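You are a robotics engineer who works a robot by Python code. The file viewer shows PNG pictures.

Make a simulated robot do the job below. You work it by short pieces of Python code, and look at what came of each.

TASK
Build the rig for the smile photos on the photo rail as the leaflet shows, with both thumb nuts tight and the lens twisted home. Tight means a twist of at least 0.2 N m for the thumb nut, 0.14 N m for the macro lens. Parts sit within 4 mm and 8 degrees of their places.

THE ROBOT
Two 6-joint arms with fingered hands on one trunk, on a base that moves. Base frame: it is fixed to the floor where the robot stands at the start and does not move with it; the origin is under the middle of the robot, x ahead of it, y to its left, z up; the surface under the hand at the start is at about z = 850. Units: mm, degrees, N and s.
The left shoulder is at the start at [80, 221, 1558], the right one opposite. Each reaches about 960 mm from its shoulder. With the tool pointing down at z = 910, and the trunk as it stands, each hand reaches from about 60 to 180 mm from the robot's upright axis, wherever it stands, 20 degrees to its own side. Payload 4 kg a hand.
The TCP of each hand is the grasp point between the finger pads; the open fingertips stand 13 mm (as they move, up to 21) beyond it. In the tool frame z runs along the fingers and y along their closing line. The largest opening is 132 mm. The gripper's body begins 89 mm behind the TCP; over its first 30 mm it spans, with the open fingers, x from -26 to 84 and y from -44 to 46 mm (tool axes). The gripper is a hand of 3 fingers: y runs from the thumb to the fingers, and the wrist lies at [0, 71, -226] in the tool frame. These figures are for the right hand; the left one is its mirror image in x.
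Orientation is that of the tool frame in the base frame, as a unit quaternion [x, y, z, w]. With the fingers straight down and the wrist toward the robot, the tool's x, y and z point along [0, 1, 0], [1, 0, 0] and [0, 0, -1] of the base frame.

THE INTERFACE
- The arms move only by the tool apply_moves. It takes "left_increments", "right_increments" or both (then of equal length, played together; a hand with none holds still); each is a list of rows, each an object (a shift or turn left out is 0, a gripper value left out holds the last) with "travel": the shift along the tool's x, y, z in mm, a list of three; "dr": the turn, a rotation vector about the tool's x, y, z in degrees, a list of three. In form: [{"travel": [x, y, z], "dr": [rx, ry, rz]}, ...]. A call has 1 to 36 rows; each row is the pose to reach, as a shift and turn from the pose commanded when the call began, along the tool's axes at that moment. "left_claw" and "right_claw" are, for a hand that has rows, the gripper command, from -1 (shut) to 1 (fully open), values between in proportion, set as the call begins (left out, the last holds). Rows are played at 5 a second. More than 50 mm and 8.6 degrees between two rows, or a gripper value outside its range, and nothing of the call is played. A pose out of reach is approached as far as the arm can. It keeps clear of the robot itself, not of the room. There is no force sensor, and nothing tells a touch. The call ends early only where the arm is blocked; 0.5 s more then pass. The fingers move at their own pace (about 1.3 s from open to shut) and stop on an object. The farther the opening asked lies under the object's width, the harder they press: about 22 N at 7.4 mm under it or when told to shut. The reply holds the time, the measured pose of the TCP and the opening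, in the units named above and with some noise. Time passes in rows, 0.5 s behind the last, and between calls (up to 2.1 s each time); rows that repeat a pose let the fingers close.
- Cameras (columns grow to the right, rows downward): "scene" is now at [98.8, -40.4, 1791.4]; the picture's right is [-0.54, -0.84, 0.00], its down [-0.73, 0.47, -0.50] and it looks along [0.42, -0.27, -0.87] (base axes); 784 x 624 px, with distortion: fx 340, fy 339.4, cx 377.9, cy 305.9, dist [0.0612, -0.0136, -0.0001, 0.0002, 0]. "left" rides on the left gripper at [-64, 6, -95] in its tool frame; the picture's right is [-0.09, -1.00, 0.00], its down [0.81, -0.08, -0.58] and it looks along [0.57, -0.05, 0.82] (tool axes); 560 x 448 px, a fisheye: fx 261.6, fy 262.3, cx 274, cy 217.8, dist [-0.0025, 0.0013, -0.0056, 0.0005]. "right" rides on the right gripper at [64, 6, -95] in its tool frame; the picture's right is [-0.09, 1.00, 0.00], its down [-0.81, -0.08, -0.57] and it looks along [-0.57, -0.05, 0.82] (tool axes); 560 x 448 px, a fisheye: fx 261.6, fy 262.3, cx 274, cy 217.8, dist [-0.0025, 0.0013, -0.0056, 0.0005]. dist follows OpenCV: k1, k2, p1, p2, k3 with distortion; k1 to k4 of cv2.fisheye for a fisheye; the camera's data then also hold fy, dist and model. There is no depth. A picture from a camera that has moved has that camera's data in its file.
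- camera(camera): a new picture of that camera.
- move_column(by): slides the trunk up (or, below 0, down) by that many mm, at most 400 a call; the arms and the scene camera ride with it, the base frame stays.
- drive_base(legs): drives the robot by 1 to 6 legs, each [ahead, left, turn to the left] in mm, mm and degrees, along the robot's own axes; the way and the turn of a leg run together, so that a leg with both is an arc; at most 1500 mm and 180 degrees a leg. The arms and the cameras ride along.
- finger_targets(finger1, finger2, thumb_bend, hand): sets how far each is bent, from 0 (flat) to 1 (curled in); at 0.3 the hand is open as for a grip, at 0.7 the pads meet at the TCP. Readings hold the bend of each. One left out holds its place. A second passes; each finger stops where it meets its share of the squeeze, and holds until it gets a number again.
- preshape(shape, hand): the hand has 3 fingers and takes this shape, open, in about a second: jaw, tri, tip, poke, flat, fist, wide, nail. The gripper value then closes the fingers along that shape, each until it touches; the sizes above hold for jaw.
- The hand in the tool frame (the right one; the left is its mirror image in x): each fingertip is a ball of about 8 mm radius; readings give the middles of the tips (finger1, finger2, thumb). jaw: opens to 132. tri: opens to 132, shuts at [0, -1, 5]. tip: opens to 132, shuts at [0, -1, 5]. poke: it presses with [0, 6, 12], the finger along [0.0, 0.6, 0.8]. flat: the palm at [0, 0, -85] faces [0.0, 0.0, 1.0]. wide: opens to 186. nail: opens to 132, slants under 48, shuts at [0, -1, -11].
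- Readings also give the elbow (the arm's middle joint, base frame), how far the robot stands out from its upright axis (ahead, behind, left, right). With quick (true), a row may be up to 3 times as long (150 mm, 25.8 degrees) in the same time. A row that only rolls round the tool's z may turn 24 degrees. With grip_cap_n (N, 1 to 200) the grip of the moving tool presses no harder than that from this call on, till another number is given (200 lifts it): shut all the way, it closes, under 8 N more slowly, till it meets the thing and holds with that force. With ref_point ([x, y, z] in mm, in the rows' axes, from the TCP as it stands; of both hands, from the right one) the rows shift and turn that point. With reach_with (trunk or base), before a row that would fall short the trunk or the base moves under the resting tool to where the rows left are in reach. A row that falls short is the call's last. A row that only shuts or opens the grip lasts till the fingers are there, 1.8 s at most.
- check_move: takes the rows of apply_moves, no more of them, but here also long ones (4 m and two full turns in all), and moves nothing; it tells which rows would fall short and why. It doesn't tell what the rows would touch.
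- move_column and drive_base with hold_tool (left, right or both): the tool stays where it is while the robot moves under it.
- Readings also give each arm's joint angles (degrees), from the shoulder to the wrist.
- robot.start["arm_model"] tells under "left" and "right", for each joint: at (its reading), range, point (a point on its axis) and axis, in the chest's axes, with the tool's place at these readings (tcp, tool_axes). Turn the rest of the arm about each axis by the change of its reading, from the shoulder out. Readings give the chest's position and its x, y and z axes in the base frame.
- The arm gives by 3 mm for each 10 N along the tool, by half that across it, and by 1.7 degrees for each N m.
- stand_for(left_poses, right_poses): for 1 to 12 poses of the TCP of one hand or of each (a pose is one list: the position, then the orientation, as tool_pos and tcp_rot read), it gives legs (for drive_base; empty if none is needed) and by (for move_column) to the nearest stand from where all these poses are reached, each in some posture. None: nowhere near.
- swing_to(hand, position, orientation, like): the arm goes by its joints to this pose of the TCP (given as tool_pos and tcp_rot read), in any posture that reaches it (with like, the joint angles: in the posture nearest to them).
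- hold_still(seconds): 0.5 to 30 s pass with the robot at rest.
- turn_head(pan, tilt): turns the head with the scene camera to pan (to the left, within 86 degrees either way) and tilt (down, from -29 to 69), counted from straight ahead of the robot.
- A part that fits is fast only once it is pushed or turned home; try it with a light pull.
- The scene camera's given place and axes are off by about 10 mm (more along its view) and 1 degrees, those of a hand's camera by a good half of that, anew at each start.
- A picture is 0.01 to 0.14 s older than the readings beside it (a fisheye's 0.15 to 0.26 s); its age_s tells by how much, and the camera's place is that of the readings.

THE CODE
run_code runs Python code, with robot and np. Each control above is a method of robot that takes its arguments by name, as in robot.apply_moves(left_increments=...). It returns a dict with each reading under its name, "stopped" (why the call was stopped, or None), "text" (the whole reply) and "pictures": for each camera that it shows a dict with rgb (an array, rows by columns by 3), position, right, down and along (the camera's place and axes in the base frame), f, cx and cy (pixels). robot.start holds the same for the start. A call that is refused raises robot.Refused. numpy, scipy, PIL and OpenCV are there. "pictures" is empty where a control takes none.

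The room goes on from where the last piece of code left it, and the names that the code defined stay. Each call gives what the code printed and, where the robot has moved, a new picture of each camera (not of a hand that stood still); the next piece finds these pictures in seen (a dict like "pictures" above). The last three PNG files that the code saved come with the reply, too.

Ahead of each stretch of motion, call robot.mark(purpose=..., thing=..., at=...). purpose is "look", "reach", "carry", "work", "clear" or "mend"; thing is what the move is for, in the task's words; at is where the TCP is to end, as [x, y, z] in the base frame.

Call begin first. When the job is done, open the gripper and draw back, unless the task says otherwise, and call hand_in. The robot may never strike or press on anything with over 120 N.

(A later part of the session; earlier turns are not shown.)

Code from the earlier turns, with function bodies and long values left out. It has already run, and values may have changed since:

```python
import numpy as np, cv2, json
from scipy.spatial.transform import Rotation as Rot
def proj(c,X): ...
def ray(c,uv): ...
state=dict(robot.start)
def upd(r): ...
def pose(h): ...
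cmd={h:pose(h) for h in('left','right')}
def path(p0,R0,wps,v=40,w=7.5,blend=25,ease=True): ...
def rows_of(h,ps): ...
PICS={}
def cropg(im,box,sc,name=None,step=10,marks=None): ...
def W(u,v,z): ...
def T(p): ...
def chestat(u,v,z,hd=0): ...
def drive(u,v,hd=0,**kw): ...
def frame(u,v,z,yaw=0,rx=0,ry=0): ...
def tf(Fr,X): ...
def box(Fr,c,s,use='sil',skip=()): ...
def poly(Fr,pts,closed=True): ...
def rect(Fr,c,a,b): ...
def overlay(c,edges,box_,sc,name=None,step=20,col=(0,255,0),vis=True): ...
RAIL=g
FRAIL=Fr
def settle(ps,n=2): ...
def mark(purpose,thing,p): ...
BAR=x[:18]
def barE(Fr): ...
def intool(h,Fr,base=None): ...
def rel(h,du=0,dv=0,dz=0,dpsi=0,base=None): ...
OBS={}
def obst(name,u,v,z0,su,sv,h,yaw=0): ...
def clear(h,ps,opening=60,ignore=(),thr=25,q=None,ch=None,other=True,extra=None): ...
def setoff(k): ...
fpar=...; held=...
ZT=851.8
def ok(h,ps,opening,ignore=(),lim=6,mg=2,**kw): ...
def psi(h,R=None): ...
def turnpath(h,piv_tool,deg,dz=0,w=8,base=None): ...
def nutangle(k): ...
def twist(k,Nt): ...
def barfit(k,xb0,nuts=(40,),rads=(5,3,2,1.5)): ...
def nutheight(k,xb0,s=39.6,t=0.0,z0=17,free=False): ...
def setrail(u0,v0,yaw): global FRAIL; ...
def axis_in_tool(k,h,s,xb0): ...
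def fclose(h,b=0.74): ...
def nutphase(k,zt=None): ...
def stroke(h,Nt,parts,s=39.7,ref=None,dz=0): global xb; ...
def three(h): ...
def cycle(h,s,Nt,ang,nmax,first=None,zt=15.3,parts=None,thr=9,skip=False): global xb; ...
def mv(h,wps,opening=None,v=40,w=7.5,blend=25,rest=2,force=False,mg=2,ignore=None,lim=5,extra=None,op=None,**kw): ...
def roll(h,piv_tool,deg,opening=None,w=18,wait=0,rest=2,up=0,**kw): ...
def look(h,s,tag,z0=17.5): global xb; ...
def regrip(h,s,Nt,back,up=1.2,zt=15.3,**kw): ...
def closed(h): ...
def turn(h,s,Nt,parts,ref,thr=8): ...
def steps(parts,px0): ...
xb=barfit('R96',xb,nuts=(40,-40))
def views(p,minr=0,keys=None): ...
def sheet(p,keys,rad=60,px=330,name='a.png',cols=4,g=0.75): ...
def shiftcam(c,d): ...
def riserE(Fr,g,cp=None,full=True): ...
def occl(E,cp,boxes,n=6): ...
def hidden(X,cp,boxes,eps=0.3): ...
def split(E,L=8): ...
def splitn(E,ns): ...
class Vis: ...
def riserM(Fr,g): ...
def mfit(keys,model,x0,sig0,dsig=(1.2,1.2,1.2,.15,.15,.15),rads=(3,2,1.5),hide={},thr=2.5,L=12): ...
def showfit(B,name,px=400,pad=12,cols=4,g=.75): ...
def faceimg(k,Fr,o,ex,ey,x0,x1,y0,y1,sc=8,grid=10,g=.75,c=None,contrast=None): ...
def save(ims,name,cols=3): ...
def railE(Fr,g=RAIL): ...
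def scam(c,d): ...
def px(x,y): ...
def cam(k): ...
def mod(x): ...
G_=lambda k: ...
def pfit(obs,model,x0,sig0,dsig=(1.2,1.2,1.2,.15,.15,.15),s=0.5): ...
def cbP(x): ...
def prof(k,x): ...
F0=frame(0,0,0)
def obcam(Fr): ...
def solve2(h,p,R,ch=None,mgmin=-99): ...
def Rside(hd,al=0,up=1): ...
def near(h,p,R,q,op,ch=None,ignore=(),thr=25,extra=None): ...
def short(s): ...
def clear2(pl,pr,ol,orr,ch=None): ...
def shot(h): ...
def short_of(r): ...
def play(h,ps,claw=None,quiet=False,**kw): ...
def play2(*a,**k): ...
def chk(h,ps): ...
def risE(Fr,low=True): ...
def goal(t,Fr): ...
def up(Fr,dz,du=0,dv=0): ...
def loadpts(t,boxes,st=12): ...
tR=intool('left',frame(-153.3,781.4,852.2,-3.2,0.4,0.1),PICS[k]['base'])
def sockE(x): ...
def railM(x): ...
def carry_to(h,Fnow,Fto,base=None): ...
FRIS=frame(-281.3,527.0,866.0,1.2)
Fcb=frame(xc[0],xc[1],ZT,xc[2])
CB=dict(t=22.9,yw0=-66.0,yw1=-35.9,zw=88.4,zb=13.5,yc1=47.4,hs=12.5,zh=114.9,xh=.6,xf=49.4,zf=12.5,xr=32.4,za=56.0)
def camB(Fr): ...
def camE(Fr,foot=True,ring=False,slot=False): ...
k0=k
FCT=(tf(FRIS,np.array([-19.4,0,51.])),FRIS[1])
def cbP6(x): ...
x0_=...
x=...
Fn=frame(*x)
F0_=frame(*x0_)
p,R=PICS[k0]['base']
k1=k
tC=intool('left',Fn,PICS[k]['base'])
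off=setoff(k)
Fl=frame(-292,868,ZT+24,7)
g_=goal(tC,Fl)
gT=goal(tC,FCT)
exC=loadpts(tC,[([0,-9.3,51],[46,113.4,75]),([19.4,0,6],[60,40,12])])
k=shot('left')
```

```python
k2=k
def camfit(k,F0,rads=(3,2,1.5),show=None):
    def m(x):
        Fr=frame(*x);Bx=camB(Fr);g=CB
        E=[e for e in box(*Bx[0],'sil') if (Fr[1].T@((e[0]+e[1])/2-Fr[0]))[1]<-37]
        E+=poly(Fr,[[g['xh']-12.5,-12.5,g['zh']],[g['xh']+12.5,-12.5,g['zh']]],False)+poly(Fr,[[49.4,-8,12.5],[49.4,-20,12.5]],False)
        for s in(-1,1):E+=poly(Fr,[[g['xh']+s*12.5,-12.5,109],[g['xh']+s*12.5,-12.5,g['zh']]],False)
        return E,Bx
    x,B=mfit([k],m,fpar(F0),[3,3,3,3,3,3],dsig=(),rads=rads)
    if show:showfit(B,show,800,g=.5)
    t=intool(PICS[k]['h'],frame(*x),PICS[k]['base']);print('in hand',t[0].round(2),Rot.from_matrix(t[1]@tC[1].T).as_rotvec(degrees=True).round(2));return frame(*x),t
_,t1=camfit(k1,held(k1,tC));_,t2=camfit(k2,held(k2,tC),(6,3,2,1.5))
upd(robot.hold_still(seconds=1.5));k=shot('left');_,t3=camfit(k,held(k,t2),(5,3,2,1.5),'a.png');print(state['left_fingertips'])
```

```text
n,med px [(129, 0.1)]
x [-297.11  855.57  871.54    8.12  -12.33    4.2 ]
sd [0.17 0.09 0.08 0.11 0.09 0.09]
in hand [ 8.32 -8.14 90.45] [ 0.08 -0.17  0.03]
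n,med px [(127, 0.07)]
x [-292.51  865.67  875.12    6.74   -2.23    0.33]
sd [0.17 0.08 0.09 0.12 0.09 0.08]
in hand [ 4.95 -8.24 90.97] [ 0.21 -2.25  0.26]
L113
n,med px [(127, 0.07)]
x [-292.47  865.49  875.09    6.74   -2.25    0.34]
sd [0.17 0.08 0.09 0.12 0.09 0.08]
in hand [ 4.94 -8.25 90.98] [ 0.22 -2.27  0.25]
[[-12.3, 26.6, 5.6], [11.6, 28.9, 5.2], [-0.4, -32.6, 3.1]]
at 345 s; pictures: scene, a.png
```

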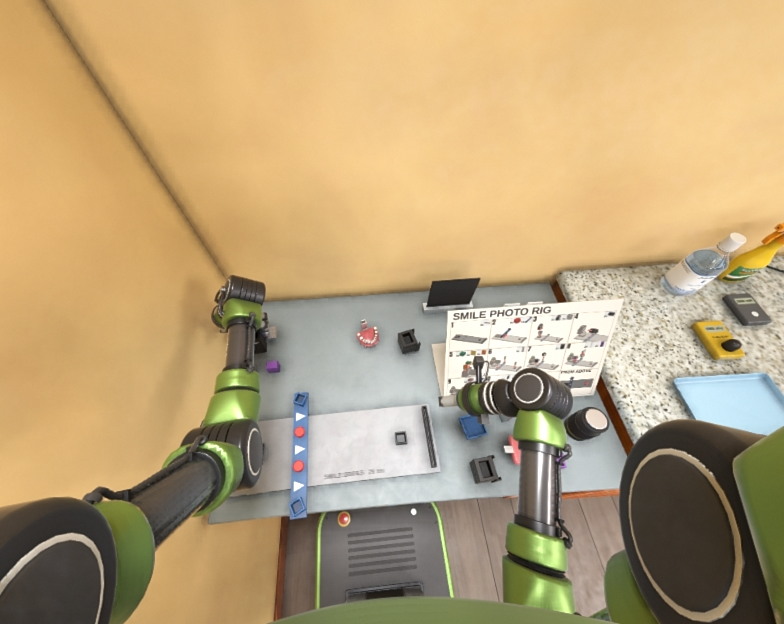

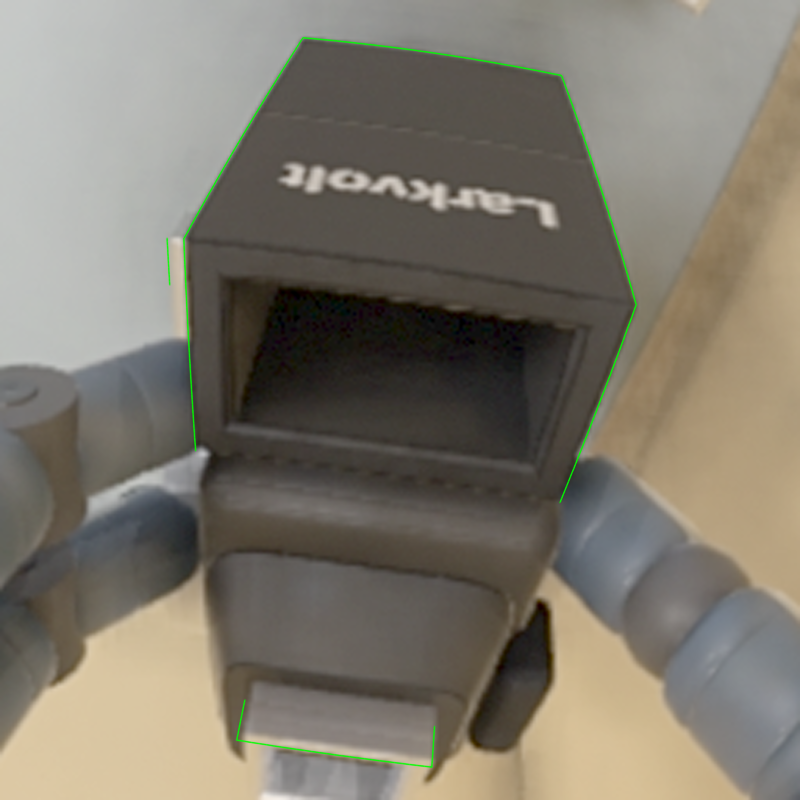

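```python
tC=t3;gT=goal(tC,FCT)
def pq(g):return [float(v) for v in g[0]]+[float(v) for v in Rot.from_matrix(g[1]).as_quat()]
r=robot.stand_for(left_poses=[pq(gT),pq((gT[0]+[0,0,40],gT[1]))]);print(r['text'][:400])
for bv in(190,160,140,120):
    ch=chestat(33.7,bv,1580,.5);print(bv,short(solve2('left',*gT,ch)),short(solve2('left',gT[0]+[0,0,35],gT[1],ch)),short(solve2('left',*cmd['left'],ch)))
# test the self-collision rule by shifting the target instead of the base
for dv in(50,75,100):
    t_=robot.check_move(left_increments=rows_of('left',[(gT[0]+W(0,dv,40),gT[1]),(gT[0]+W(0,dv,0),gT[1])]))['text'];print(dv,t_[:160])
```

```text
legs: [[0.0, 75.0, 0.0]]
by: 0.0
190 [[18, -31, 125, -31, -73, -98]] [[18, -31, 131, -31, -78, -101]] [[4, 26, 58, -37, -78, -77]]
160 [[15, -26, 123, -32, -76, -97]] [[15, -26, 128, -31, -81, -100]] [[4, 33, 47, -38, -74, -74]]
140 [[14, -23, 121, -32, -78, -97]] [[14, -23, 126, -32, -83, -100]] [[3, 38, 37, -39, -71, -71]]
120 [[13, -20, 118, -33, -79, -96]] [[13, -19, 124, -32, -84, -99]] [[3, 49, 17, -42, -63, -64]]
50 left hand would fall short: row 2 (row 2: the arm would meet the robot's body; short by 39.0 mm and 0.0 degrees; no clear posture reaches the last pose from her
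75 every row is in reach
left fingertips at the last pose, as now bent (base frame): [[621.0, 77.0, 996.0], [642.0, 69.0, 1003.0], [649.0, 130.0, 997.0]]
100 every row is in reach
left fingertips at the last pose, as now bent (base frame): [[644.0, 69.0, 996.0], [666.0, 61.0, 1003.0], [673.0, 122.0, 997.0]]
at 345 s; pictures: scene
```

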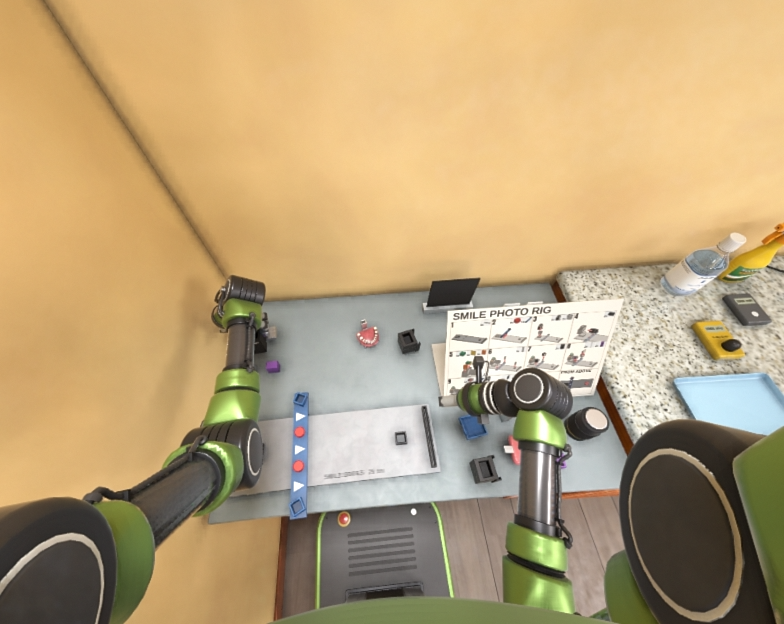

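```python
old=cmd['left'];r0=pose('left')
drive(14,160,0.5,hold_tool='left');print(state['text'][:300] if state['stopped'] else '')
r1=pose('left');cmd['left']=(old[0]+(r1[0]-r0[0]),r1[1]@r0[1].T@old[1]);print(T(r1[0]-r0[0]))
k=shot('left');Fn,t4=camfit(k,held(k,tC),(5,3,2,1.5));print(state['left_fingertips'])
```

```text
ok [148.3, -67.6, -17.8] [ 16.48 162.14   0.  ]
left t 346.8 pos [890.2   2.  962. ] d_cmd [ 66.39 -43.81  -1.66] rot_err [ 0.18 -0.07 -0.27] w 44.1 stopped None q [  1.7  31.6   0.   49.6 -38.  -76.3 -73.3]
right t 346.8 pos [ 395.9 -381.8 1023.7] d_cmd [-2.32  2.76 -1.3 ] rot_err [-0.13  0.02 -0.3 ] w 87.4 stopped None q [ 18.7 -27.9   0.  126.6  41.3 -95.6  74.7]

[ 0.69  0.45 -1.  ]
L114
n,med px [(131, 0.1)]
x [-293.13  864.    874.      6.78   -3.55    0.64]
sd [0.17 0.09 0.08 0.12 0.09 0.08]
in hand [ 2.86 -8.75 91.3 ] [ 0.28 -1.33 -0.04]
[[-12.3, 26.6, 5.6], [11.6, 28.9, 5.2], [-0.4, -32.6, 3.1]]
at 347 s; pictures: scene, right
```

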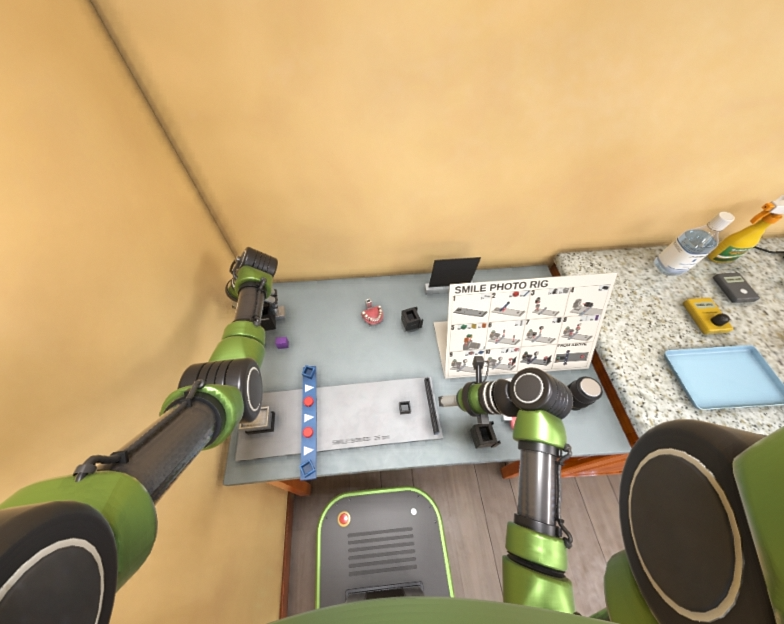

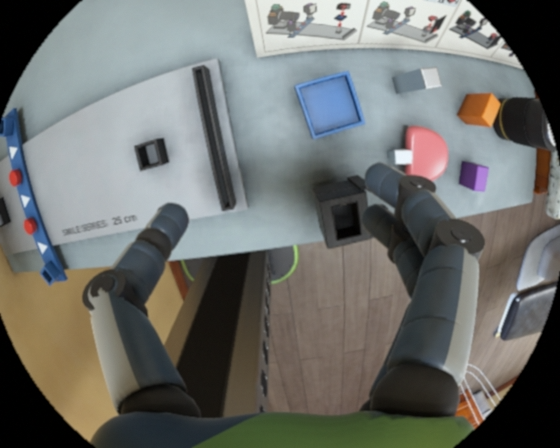

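```python
tC=t4;off=setoff(k);print(T(off))
def gC(u,v,z,yaw,rx):g_=goal(tC,frame(u,v,z,yaw,rx,0));return (g_[0]+off,g_[1])
uT,vT,zT=T(FCT[0])
wps=[gC(-290,848,ZT+60,6,-13)+(10,),gC(-286,830,ZT+96,5,-17)+(14,),gC(-292,600,ZT+104,1.2,-18)+(22,),gC(uT,vT+1,zT+12+20,1.2,-10)+(14,),gC(uT,vT,zT+12+11,1.2,-4)+(5,)]
ps=path(*cmd['left'],wps,w=2.5,blend=25);exC=loadpts(tC,[([0,-9.3,51],[46,113.4,75]),([19.4,0,6],[60,40,12])])
clear('left',ps,46,(),extra=exC)
t_=robot.check_move(left_increments=rows_of('left',ps[::-1][::2][::-1]+[gC(uT,vT,zT-3,1.2,0)]))['text'];print(t_[:300])
```

```text
[ 2.93  1.04 -0.41]
left rows 28 margin 9.5 err 0.0 near {('wallL', 'fin'): (7, 27), ('table', 'load'): (23, 0), ('post1', 'load'): (8, 2), ('purple1', 'load'): (20, 0), ('riser', 'load'): (9, 27), ('wallL', 'hand'): (25, 27)} qend [  9. -23.   0. 126. -33. -87. -96.]
every row is in reach
left fingertips at the last pose, as now bent (base frame): [[550.0, 98.0, 994.0], [571.0, 90.0, 1002.0], [578.0, 151.0, 996.0]]
at 347 s; pictures: scene
```

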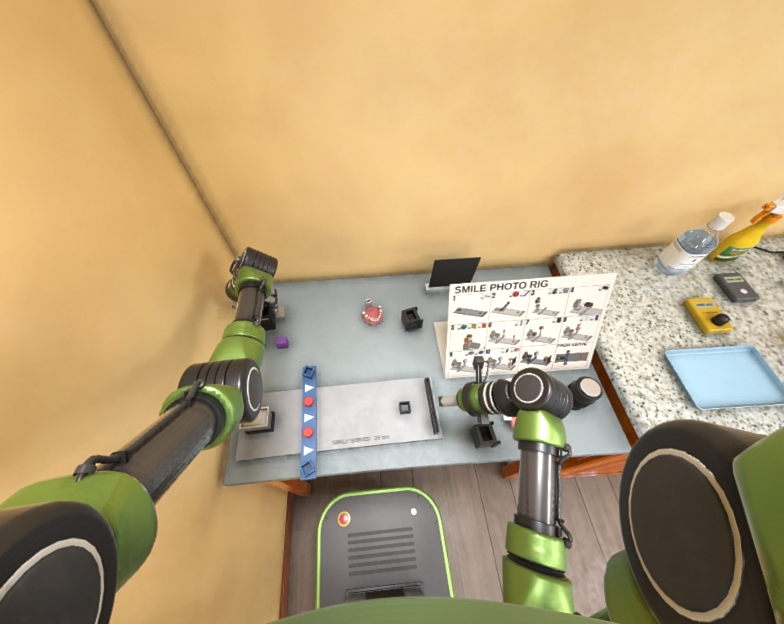

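```python
def boxM(x):
    Fr=frame(x[0],x[1],ZT,x[2]);Bx=[(Fr,[0,0,x[5]/2],x[3:6])];return box(*Bx[0],'sil'),[]
def boxP(x):
    Fr=frame(x[0],x[1],ZT,x[2]);return {a+b+c_:tf(Fr,np.array([sx*x[3]/2,sy*x[4]/2,sz*x[5]])) for a,sx in(('l',-1),('r',1)) for b,sy in(('n',-1),('f',1)) for c_,sz in(('b',0),('t',1))}
xp,_=pfit({'L102':dict(rnb=(425.6,84.2),rfb=(419.3,103),rnt=(470,100.5),rft=(461,123.5),lnt=(486,111),lft=(477.5,133.5))},boxP,[-298,772,0,19,19,62],[20,20,30,1,1,10],dsig=())
xpost1,B=mfit(['L102','L109','L110','L35'],boxM,xp,[3,3,5,1,1,3],rads=(5,3,2,1.5));showfit(B,'a.png')
xp,_=pfit({'L102':dict(rnb=(349.8,72),rfb=(348,96),rnt=(362,75.5),rft=(361.3,103.5),lnt=(402,81),lft=(398.6,108.3))},boxP,[-240,770,0,32,22,36],[20,20,30,3,3,10],dsig=())
xpur1,B=mfit(['L102','L104','L21','L107'],boxM,xp,[3,3,5,2,2,3],rads=(5,3,2,1.5));showfit(B,'b.png')
# wall: the corner line of the two walls
for kk in('L109','L112','L57','L107'):print(kk,T(cam(kk)['position']).round())
c=cam('L109');r1=[ray(c,uv) for uv in((320,300),(329,420))];c2=cam('L107');c3=cam('L21')
save([cropg(G_(kk),(270,230,400,448),3.5,step=20) for kk in('L109','L111','L107')]+[cropg(G_('L57'),(340,120,560,400),2.7,step=20)],'c.png',4)
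```

```text
L102 {'rnb': 0.2, 'rfb': 0.2, 'rnt': 0.1, 'rft': 0.4, 'lnt': 0.2, 'lft': 0.4}
x [-310.2  764.4  -12.1   19.4   19.    65.6]
sd [0.5 0.2 0.9 0.5 0.4 0.6]
n,med px [(55, 0.15), (45, 0.1), (60, 0.14), (30, 0.1)]
x [-310.14  765.3   -11.45   19.3    19.65   65.45]
sd [0.69 0.69 0.38 0.21 0.13 0.4 ]
view shifts {'L102': [-0.9, 0.6, -1.3], 'L109': [-0.9, -0.5, 1.5], 'L110': [-0.0, -0.7, 0.5], 'L35': [1.9, 0.4, -0.6]}
L102 {'rnb': 0.2, 'rfb': 0.1, 'rnt': 0.5, 'rft': 1.1, 'lnt': 0.1, 'lft': 0.3}
x [-245.   763.7    0.9   31.4   21.1   34.5]
sd [0.5 0.2 0.6 0.8 0.4 1.6]
n,med px [(50, 0.24), (73, 0.18), (51, 0.18), (40, 0.14)]
x [-244.95  764.08    1.22   31.19   21.17   34.53]
sd [0.72 0.71 0.27 0.21 0.14 0.26]
view shifts {'L102': [0.3, 0.7, 2.2], 'L104': [-0.8, -0.9, -0.6], 'L21': [0.1, -0.5, -1.3], 'L107': [0.3, 0.6, 0.4]}
L109 [-273.  791. 1064.]
L112 [-278.  765. 1037.]
L57 [-266.  863. 1187.]
L107 [-273.  465. 1013.]
at 347 s; pictures: a.png, b.png
```

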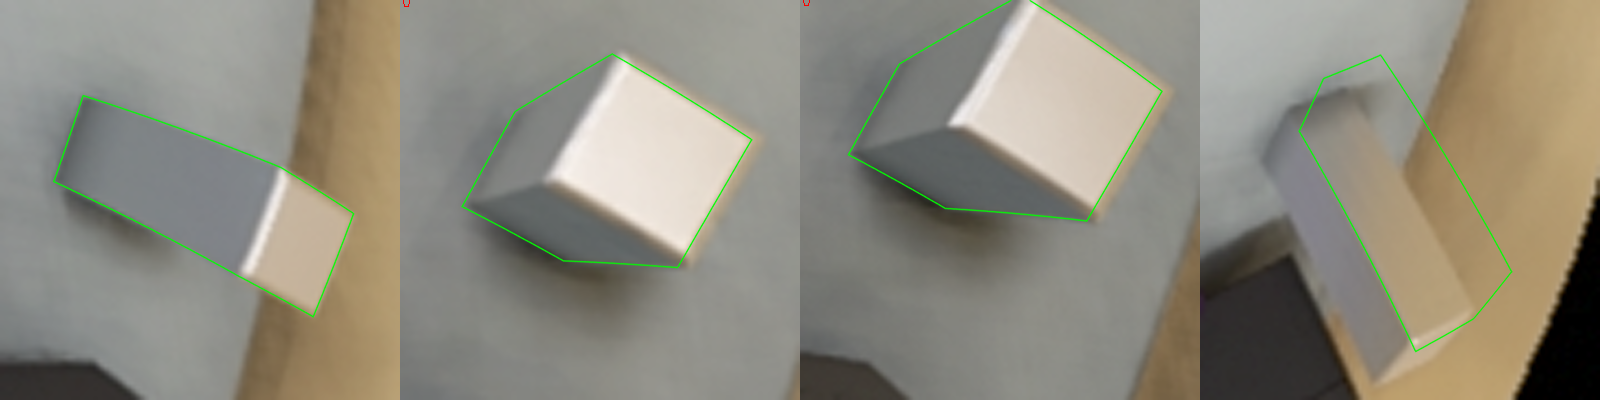

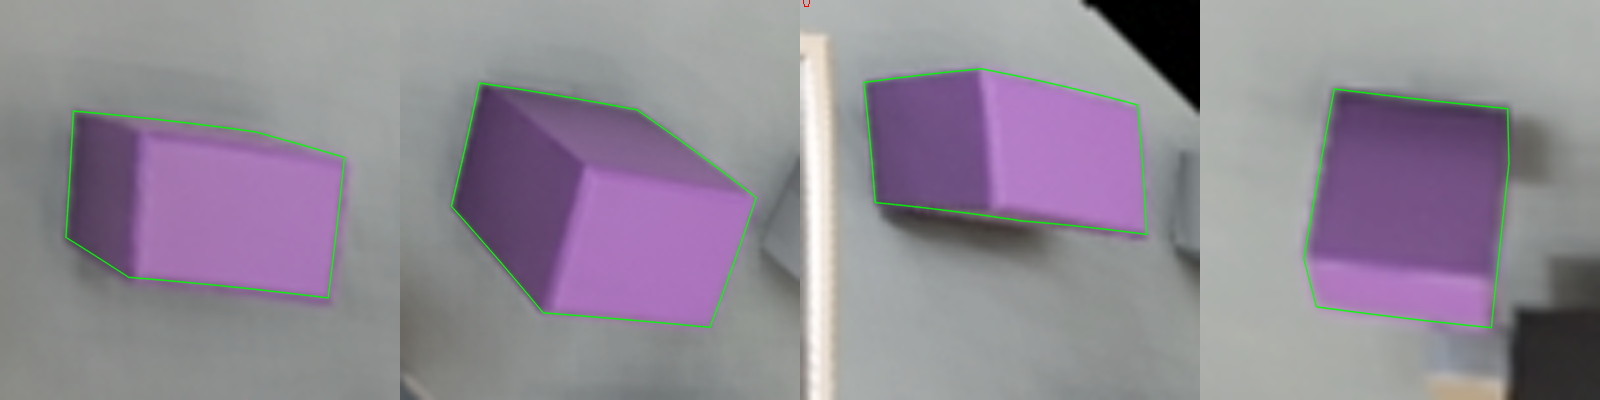

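```python
obst('post1',-310.1,765.2,ZT,19.4,19.4,65.5,-11.5);obst('purple1',-245,764,ZT,31.2,21.2,34.5,1.2)
save([faceimg(kk,F0,[0,vv,0],[1,0,0],[0,0,1],-420,-320,820,1000,3.6,g=.9,contrast=(110,210)) for vv in(1015,1030) for kk in('L109','L57','L21','L107')],'w.png',4)
```

```text
at 347 s; pictures: w.png
```

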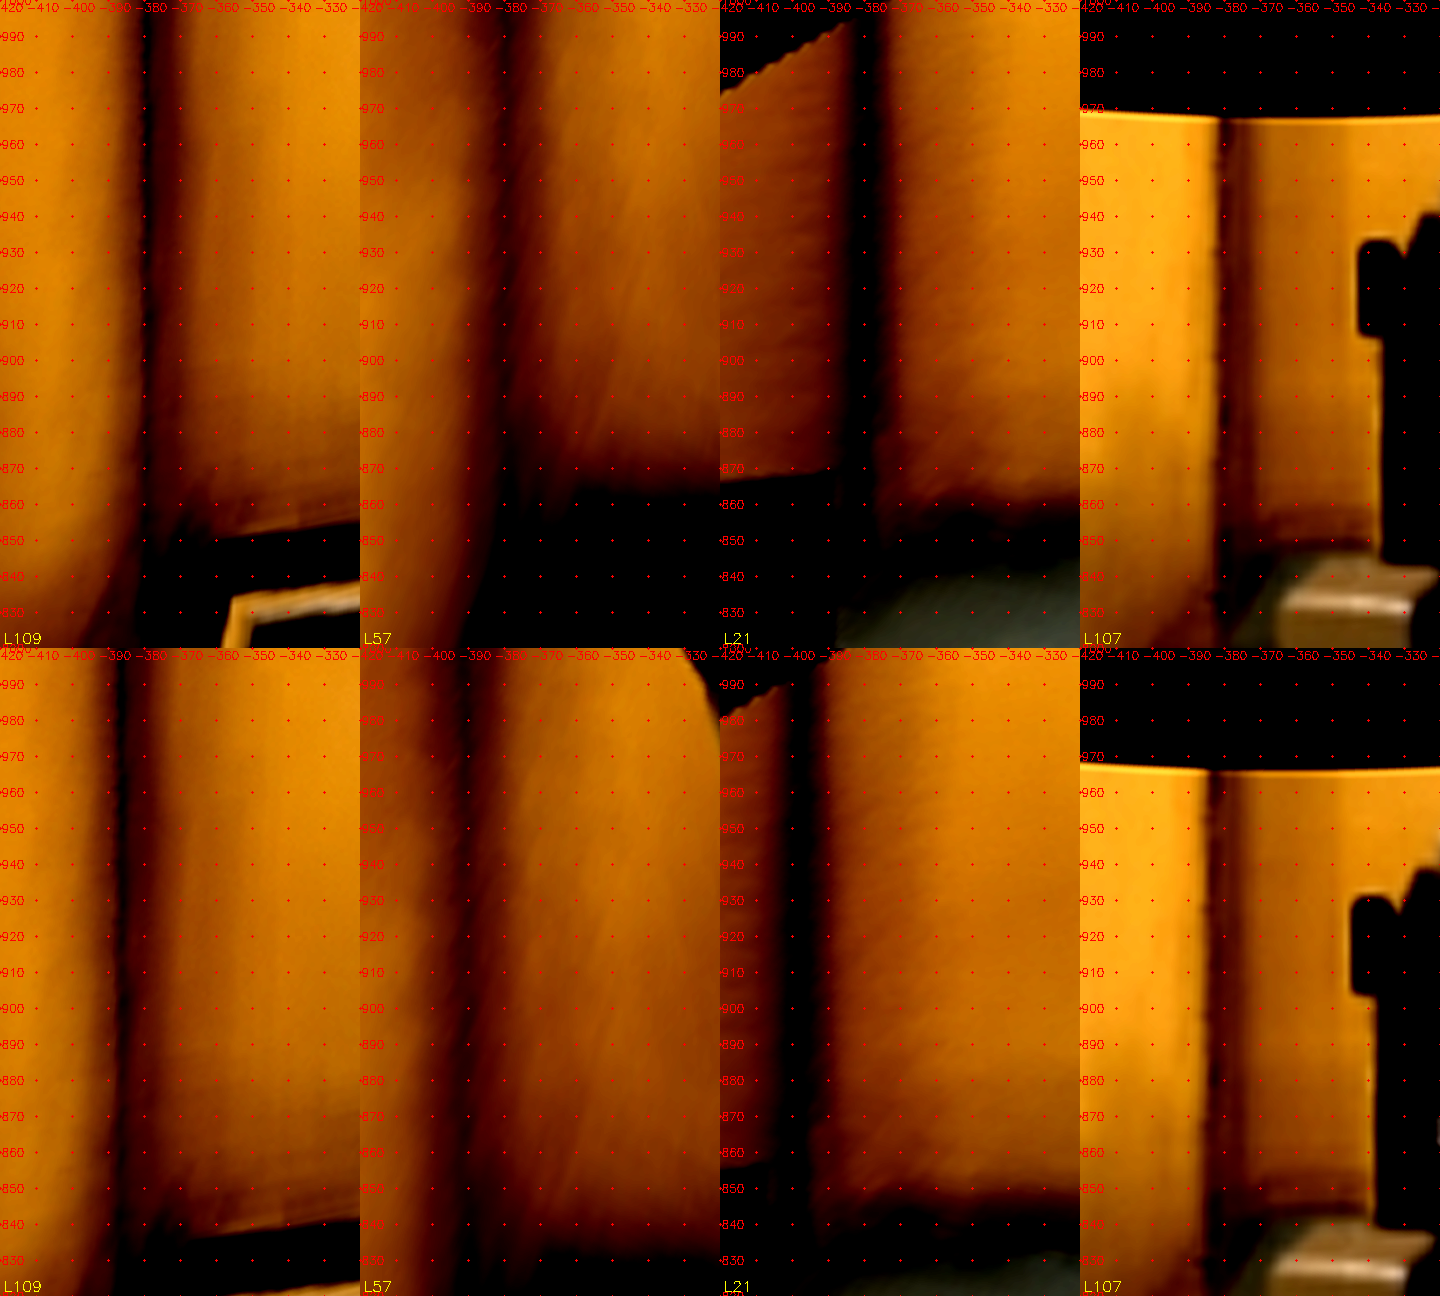

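```python
OBS['wallL']=(frame(-378-50,600,1200),np.array([50,1000,1200.]))
wps[0]=gC(-290,856,ZT+62,6,-12)+(10,);wps[1]=gC(-284,838,ZT+100,5,-17)+(14,)
ps=path(*cmd['left'],wps,w=2.5,blend=25);assert ok('left',ps,46,(),extra=exC,lim=7)
mark('carry','camera body',gC(uT,vT,zT,1.2,0)[0])
play('left',settle(ps,3));k=shot('left');Fn,t5=camfit(k,held(k,tC),(5,3,2,1.5),'a.png');print(state['left_fingertips'])
```

```text
left rows 29 margin 9.5 err 0.0 near {('wallL', 'fin'): (10, 28), ('riser', 'load'): (9, 28)} qend [  9. -23.   0. 126. -33. -87. -96.]
left t 353.7 pos [ 572.3  119.5 1029. ] d_cmd [-2.32  1.41  0.15] rot_err [0.11 0.31 0.08] w 43.7 stopped None q [  9.1 -24.2   0.  126.2 -33.4 -86.4 -96.7]
L115
n,med px [(135, 0.09)]
x [-299.17  518.44  937.97    0.69   -8.42    0.4 ]
sd [0.14 0.09 0.07 0.11 0.09 0.07]
in hand [-3.72 -9.42 91.94] [ 0.34 -4.24  0.33]
[[-12.2, 26.8, 4.3], [12.4, 27.2, 3.7], [0.5, -32.2, 2.9]]
at 354 s; pictures: scene, left, a.png
```

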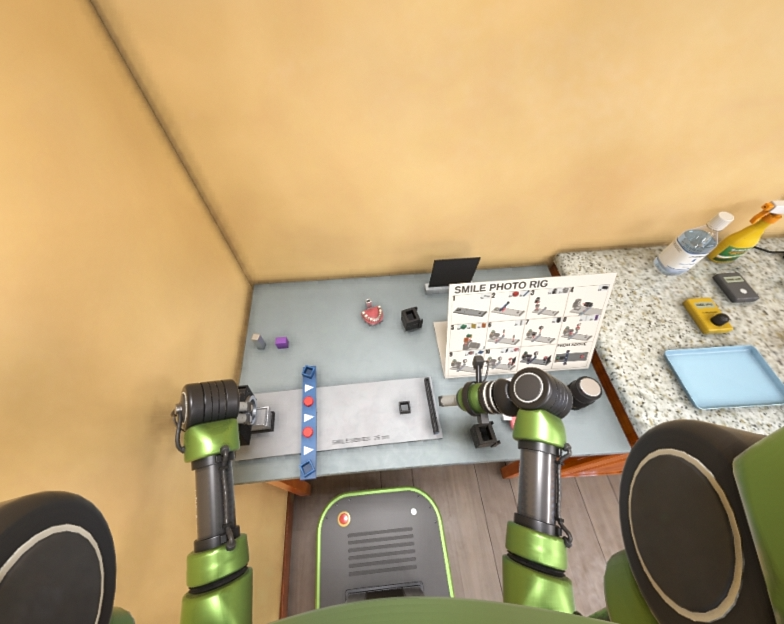

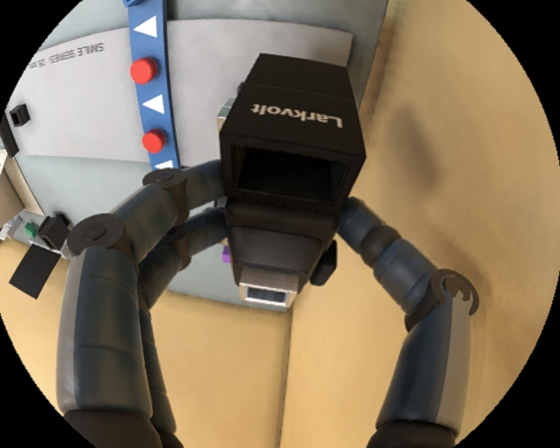

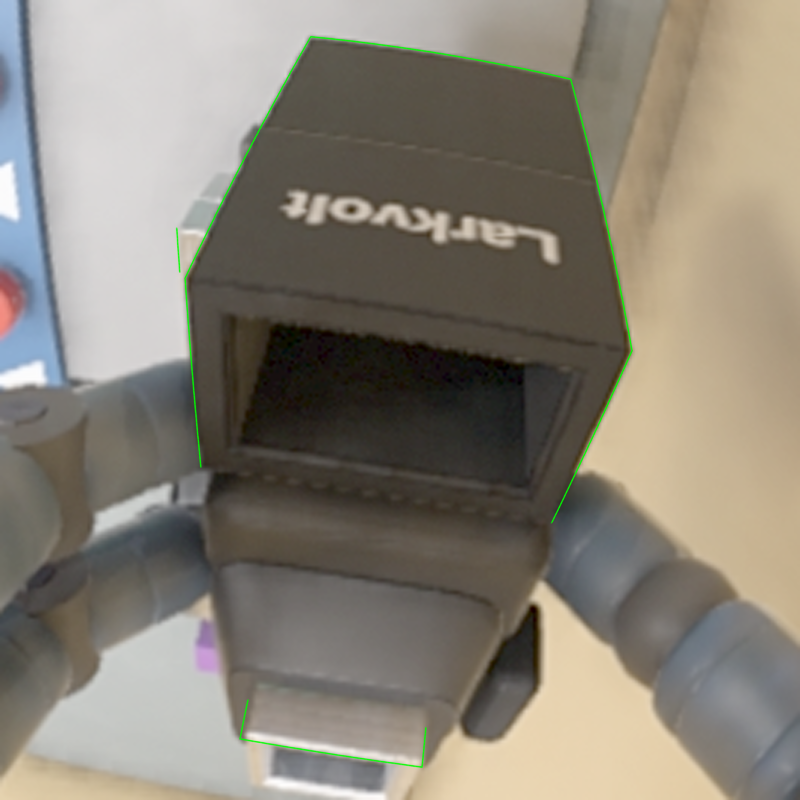

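```python
Fn_=Fn;hb=[(b[0],b[1],np.array(b[2])+2) for b in camB(Fn)]
print(xb,BAR)
def barF(Fr):return (tf(Fr,np.array([-82.9,0,8.4])),Fr[1]@Rot.from_euler('z',90.1,degrees=True).as_matrix())
def railM2(x,hb=(),sock=False):
    Fr=frame(*x);g=RAIL;E=poly(Fr,[[60,-g['Wd']/2,0],[-55,-g['Wd']/2,0]],False)+poly(Fr,[[-110,-g['Wd']/2,0],[-g['L']/2,-g['Wd']/2,0],[-g['L']/2,g['Wd']/2,0],[-110,g['Wd']/2,0]],False)+poly(Fr,[[60,g['Wd']/2,0],[-55,g['Wd']/2,0]],False)
    Eb=barE(barF(Fr));E+=Eb[:12]+Eb[32:41]
    Bx=list(hb)+[(Fr,[-82.9,s*40,16],[22,22,17]) for s in(-1,1)]+[(Fr,[-82.9,s*124.6,18],[30,30,20]) for s in(-1,1)]
    if sock:Bs=(Fr,[g['uc'],0,9],[67.2,47.2,18]);E+=box(*Bs,'sil');Bx.append(Bs)
    return E,Bx
xr,Br=mfit([k],lambda x:railM2(x,hb),fpar(FRAIL),[4,4,4,.7,.2,.2],dsig=(),rads=(5,3,2,1.5),L=10);Fr1=frame(*xr);print('socket',T(tf(Fr1,np.array([RAIL['uc'],0,0]))))
showfit(Br,'b.png',900)
for kk in('L105','L107'):
    Fh=held(kk,tR);x_,B_=mfit([kk],lambda x:railM2(x,[(Fh,[0,0,23],[62,42,48]),(Fh,[0,0,54.5],[70,50,19])]),fpar(FRAIL),[4,4,4,.7,.2,.2],dsig=(),rads=(5,3,2,1.5),L=10);print('socket',T(tf(frame(*x_),np.array([RAIL['uc'],0,0]))))
Fq=(tf(Fr1,np.array([RAIL['uc'],0,0])),Fr1[1]);c2=dict(cam(k));c2['rgb']=G_(k)
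overlay(c2,rect(Fq,[0,0,63],67.2,47.2)+rect(Fq,[0,0,46],67.2,47.2)+rect(Fq,[0,0,18],67.2,47.2)+rect(Fq,[0,0,0],67.2,47.2)+rect(Fn,[19.4,0,0],60,40)+rect(Fn,[19.4,0,12.5],60,40),(200,65,270,145),11,'a.png',step=1000);cropg(c2['rgb'],(200,65,270,145),11,'c.png');
```

```text
[-154.2   529.78  874.19   91.92    0.28    0.14] [-31.   933.53 859.61  -2.53 292.46  37.91   7.46  39.87   3.48  82.05  11.13  12.15 -14.3  124.6   24.63  19.61  20.35  20.35]
n,med px [(266, 0.13)]
x [-73.28 532.14 865.29   1.35  -0.13   0.25]
sd [0.09 0.11 0.27 0.04 0.09 0.14]
socket [-282.42  527.21  866.2 ]
n,med px [(285, 0.22)]
x [-72.07 532.62 862.62   1.48  -0.08   0.17]
sd [0.08 0.11 0.23 0.03 0.09 0.09]
socket [-281.2   527.21  863.24]
n,med px [(301, 0.3)]
x [-71.75 533.49 864.7    1.6   -0.07   0.11]
sd [0.08 0.12 0.21 0.04 0.08 0.09]
socket [-280.87  527.64  865.09]
at 354 s; pictures: b.png, a.png, c.png
```

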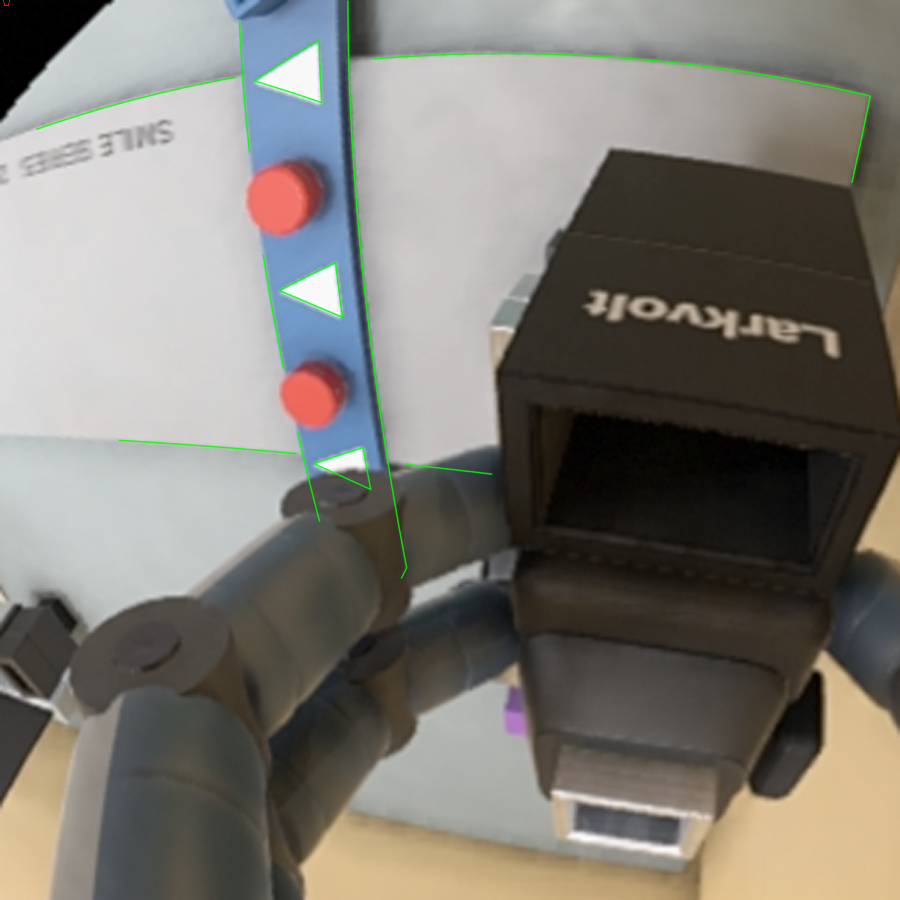

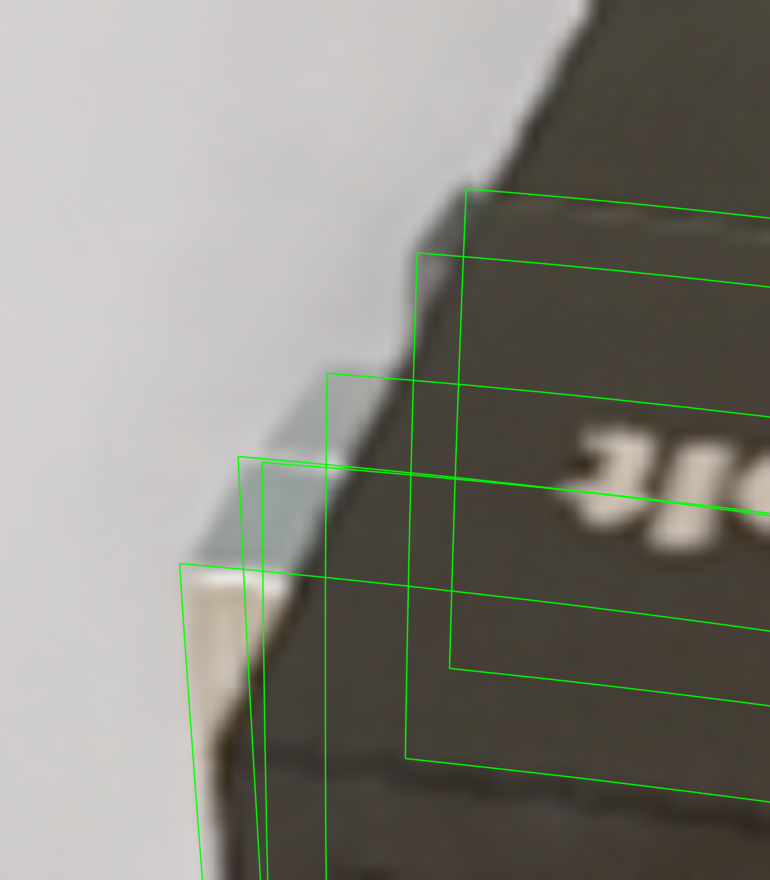

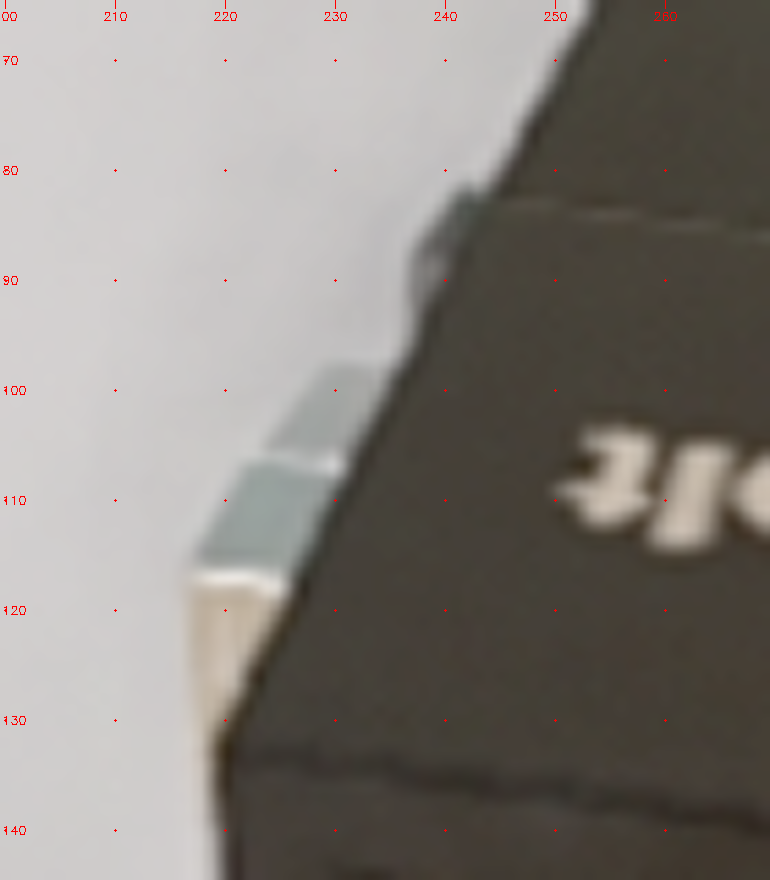

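```python
Fq=frame(-282.4,527.0,866.2,1.35);Ffoot=(tf(Fn,np.array([19.2,0,0])),Fn[1])
def footat(z,rx=-8.4,dy=-.5):return (tf(Fq,np.array([0,dy,z])),Fq[1]@Rot.from_euler('x',rx,degrees=True).as_matrix())
b0=cmd['left'];g1=carry_to('left',Ffoot,footat(69));g2=carry_to('left',Ffoot,footat(56.5));print(T(g1[0]-b0[0]),T(g2[0]-b0[0]))
mv('left',[g1+(5,),g2+(4,)],blend=1,rest=2)
k=shot('left');Fn,t6=camfit(k,held(k,t5),(5,3,2,1.5),'a.png');print(state['left_fingertips'])
hb=[(b[0],b[1],np.array(b[2])+2) for b in camB(Fn)];xr,Br=mfit([k],lambda x:railM2(x,hb),xr,[4,4,4,.7,.2,.2],dsig=(),rads=(5,3,2,1.5),L=10);Fr1=frame(*xr)
print('foot in socket frame',(Fr1[1].T@(tf(Fn,np.array([19.2,0,0]))-Fr1[0])-[RAIL['uc'],0,0]).round(1));cropg(G_(k),(200,65,270,145),11,'c.png');
```

```text
[-2.89  7.6  -2.75] [ -2.89   7.6  -15.25]
left t 355.6 T [-300.88  509.64 1020.4 ] d [-1.9  -4.38  6.8 ] w 44.1 mg 21.8
L116
n,med px [(131, 0.07)]
x [-302.24  530.06  931.19    0.95   -4.74   -0.02]
sd [0.15 0.08 0.08 0.11 0.09 0.07]
in hand [ 1.19 -8.68 91.11] [ 0.01 -1.08  0.94]
[[-12.2, 26.8, 4.3], [12.5, 27.5, 4.2], [0.2, -32.7, 4.1]]
n,med px [(276, 0.13)]
x [-72.76 532.09 865.2    1.36  -0.22   0.39]
sd [0.08 0.12 0.25 0.04 0.08 0.13]
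foot in socket frame [-1.5  3.  64.6]
at 356 s; pictures: scene, left, a.png, c.png
```

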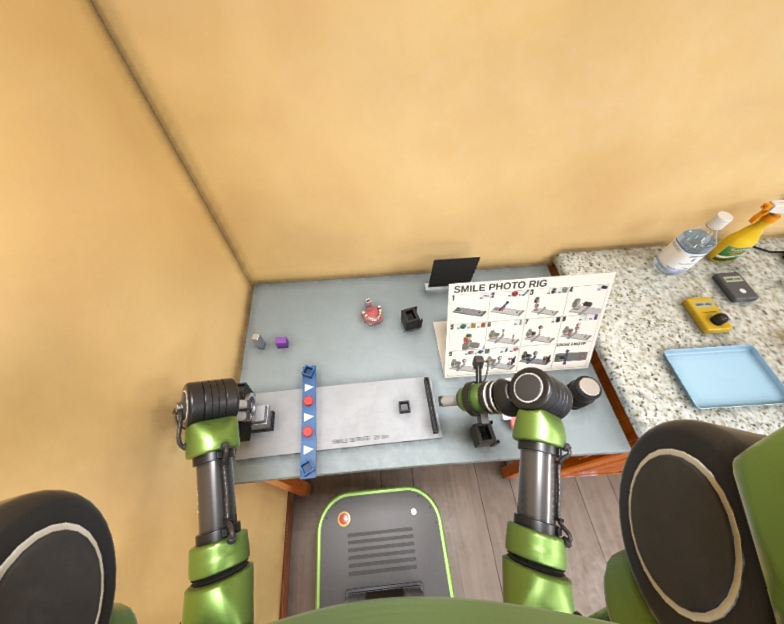

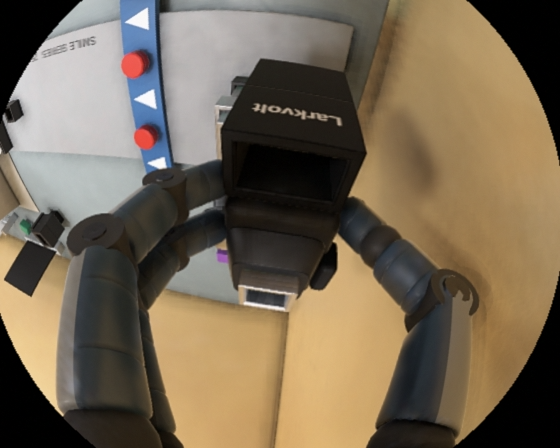

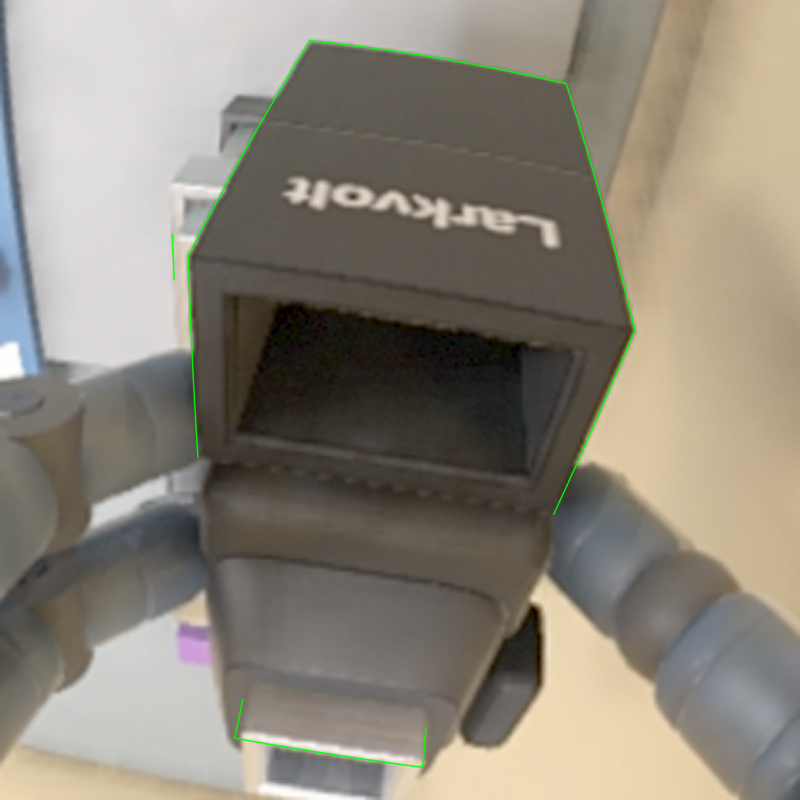

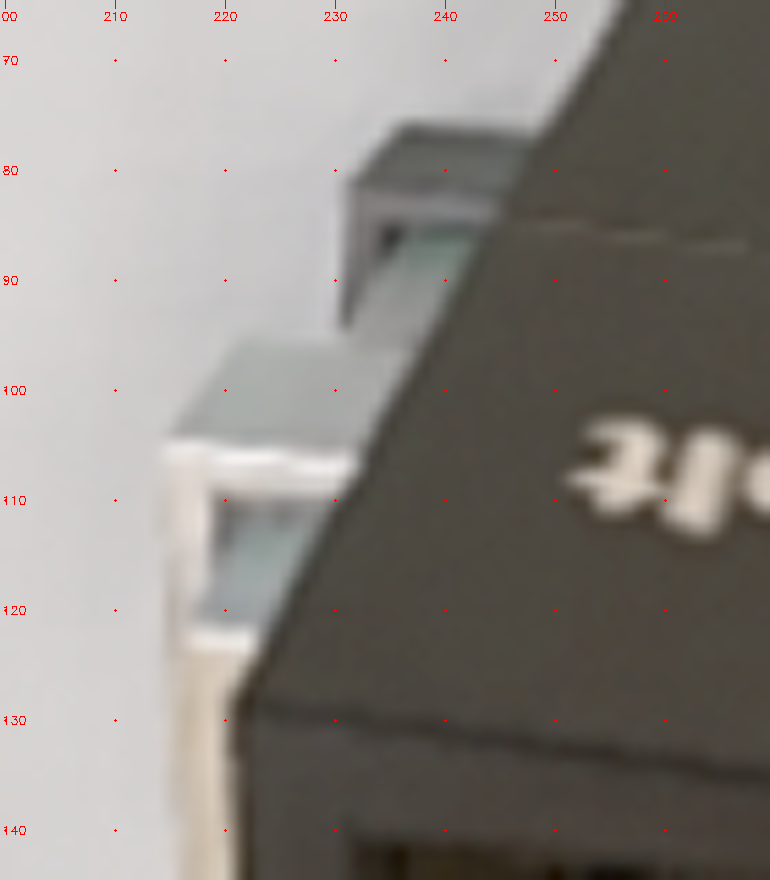

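```python
Fq=(tf(Fr1,np.array([RAIL['uc'],0,0])),Fr1[1]);c2=dict(cam(k));c2['rgb']=G_(k)
E=rect(Fq,[0,0,63],67.2,47.2)+rect(Fq,[0,0,61.7],61.2,41.2)+rect(Fq,[0,0,46],67.2,47.2)+rect(Fq,[0,0,18],67.2,47.2)+rect(Fq,[0,0,0],67.2,47.2)
im=overlay(c2,E,(205,70,255,145),13,None,step=1000);c3=dict(c2);im2=overlay(c2,rect(Fn,[19.4,0,0],60,40)+rect(Fn,[19.4,0,12.5],60,40),(205,70,255,145),13,None,step=1000,col=(255,0,255));save([im,im2],'a.png')
ks=shot('scene');cs_=cam(ks);save([cropg(G_(ks),(225,380,295,445),10),overlay(dict(cs_,rgb=G_(ks)),E+rect(Fn,[19.4,0,0],60,40)+rect(Fn,[19.4,0,12.5],60,40),(225,380,295,445),10,None,step=1000)],'b.png')
kr=shot('right');uv=proj(cam(kr),np.array([W(-280,527,930)]));print(uv)
```

```text
S117
R118
[[-23.47 221.93]]
at 356 s; pictures: a.png, b.png
```

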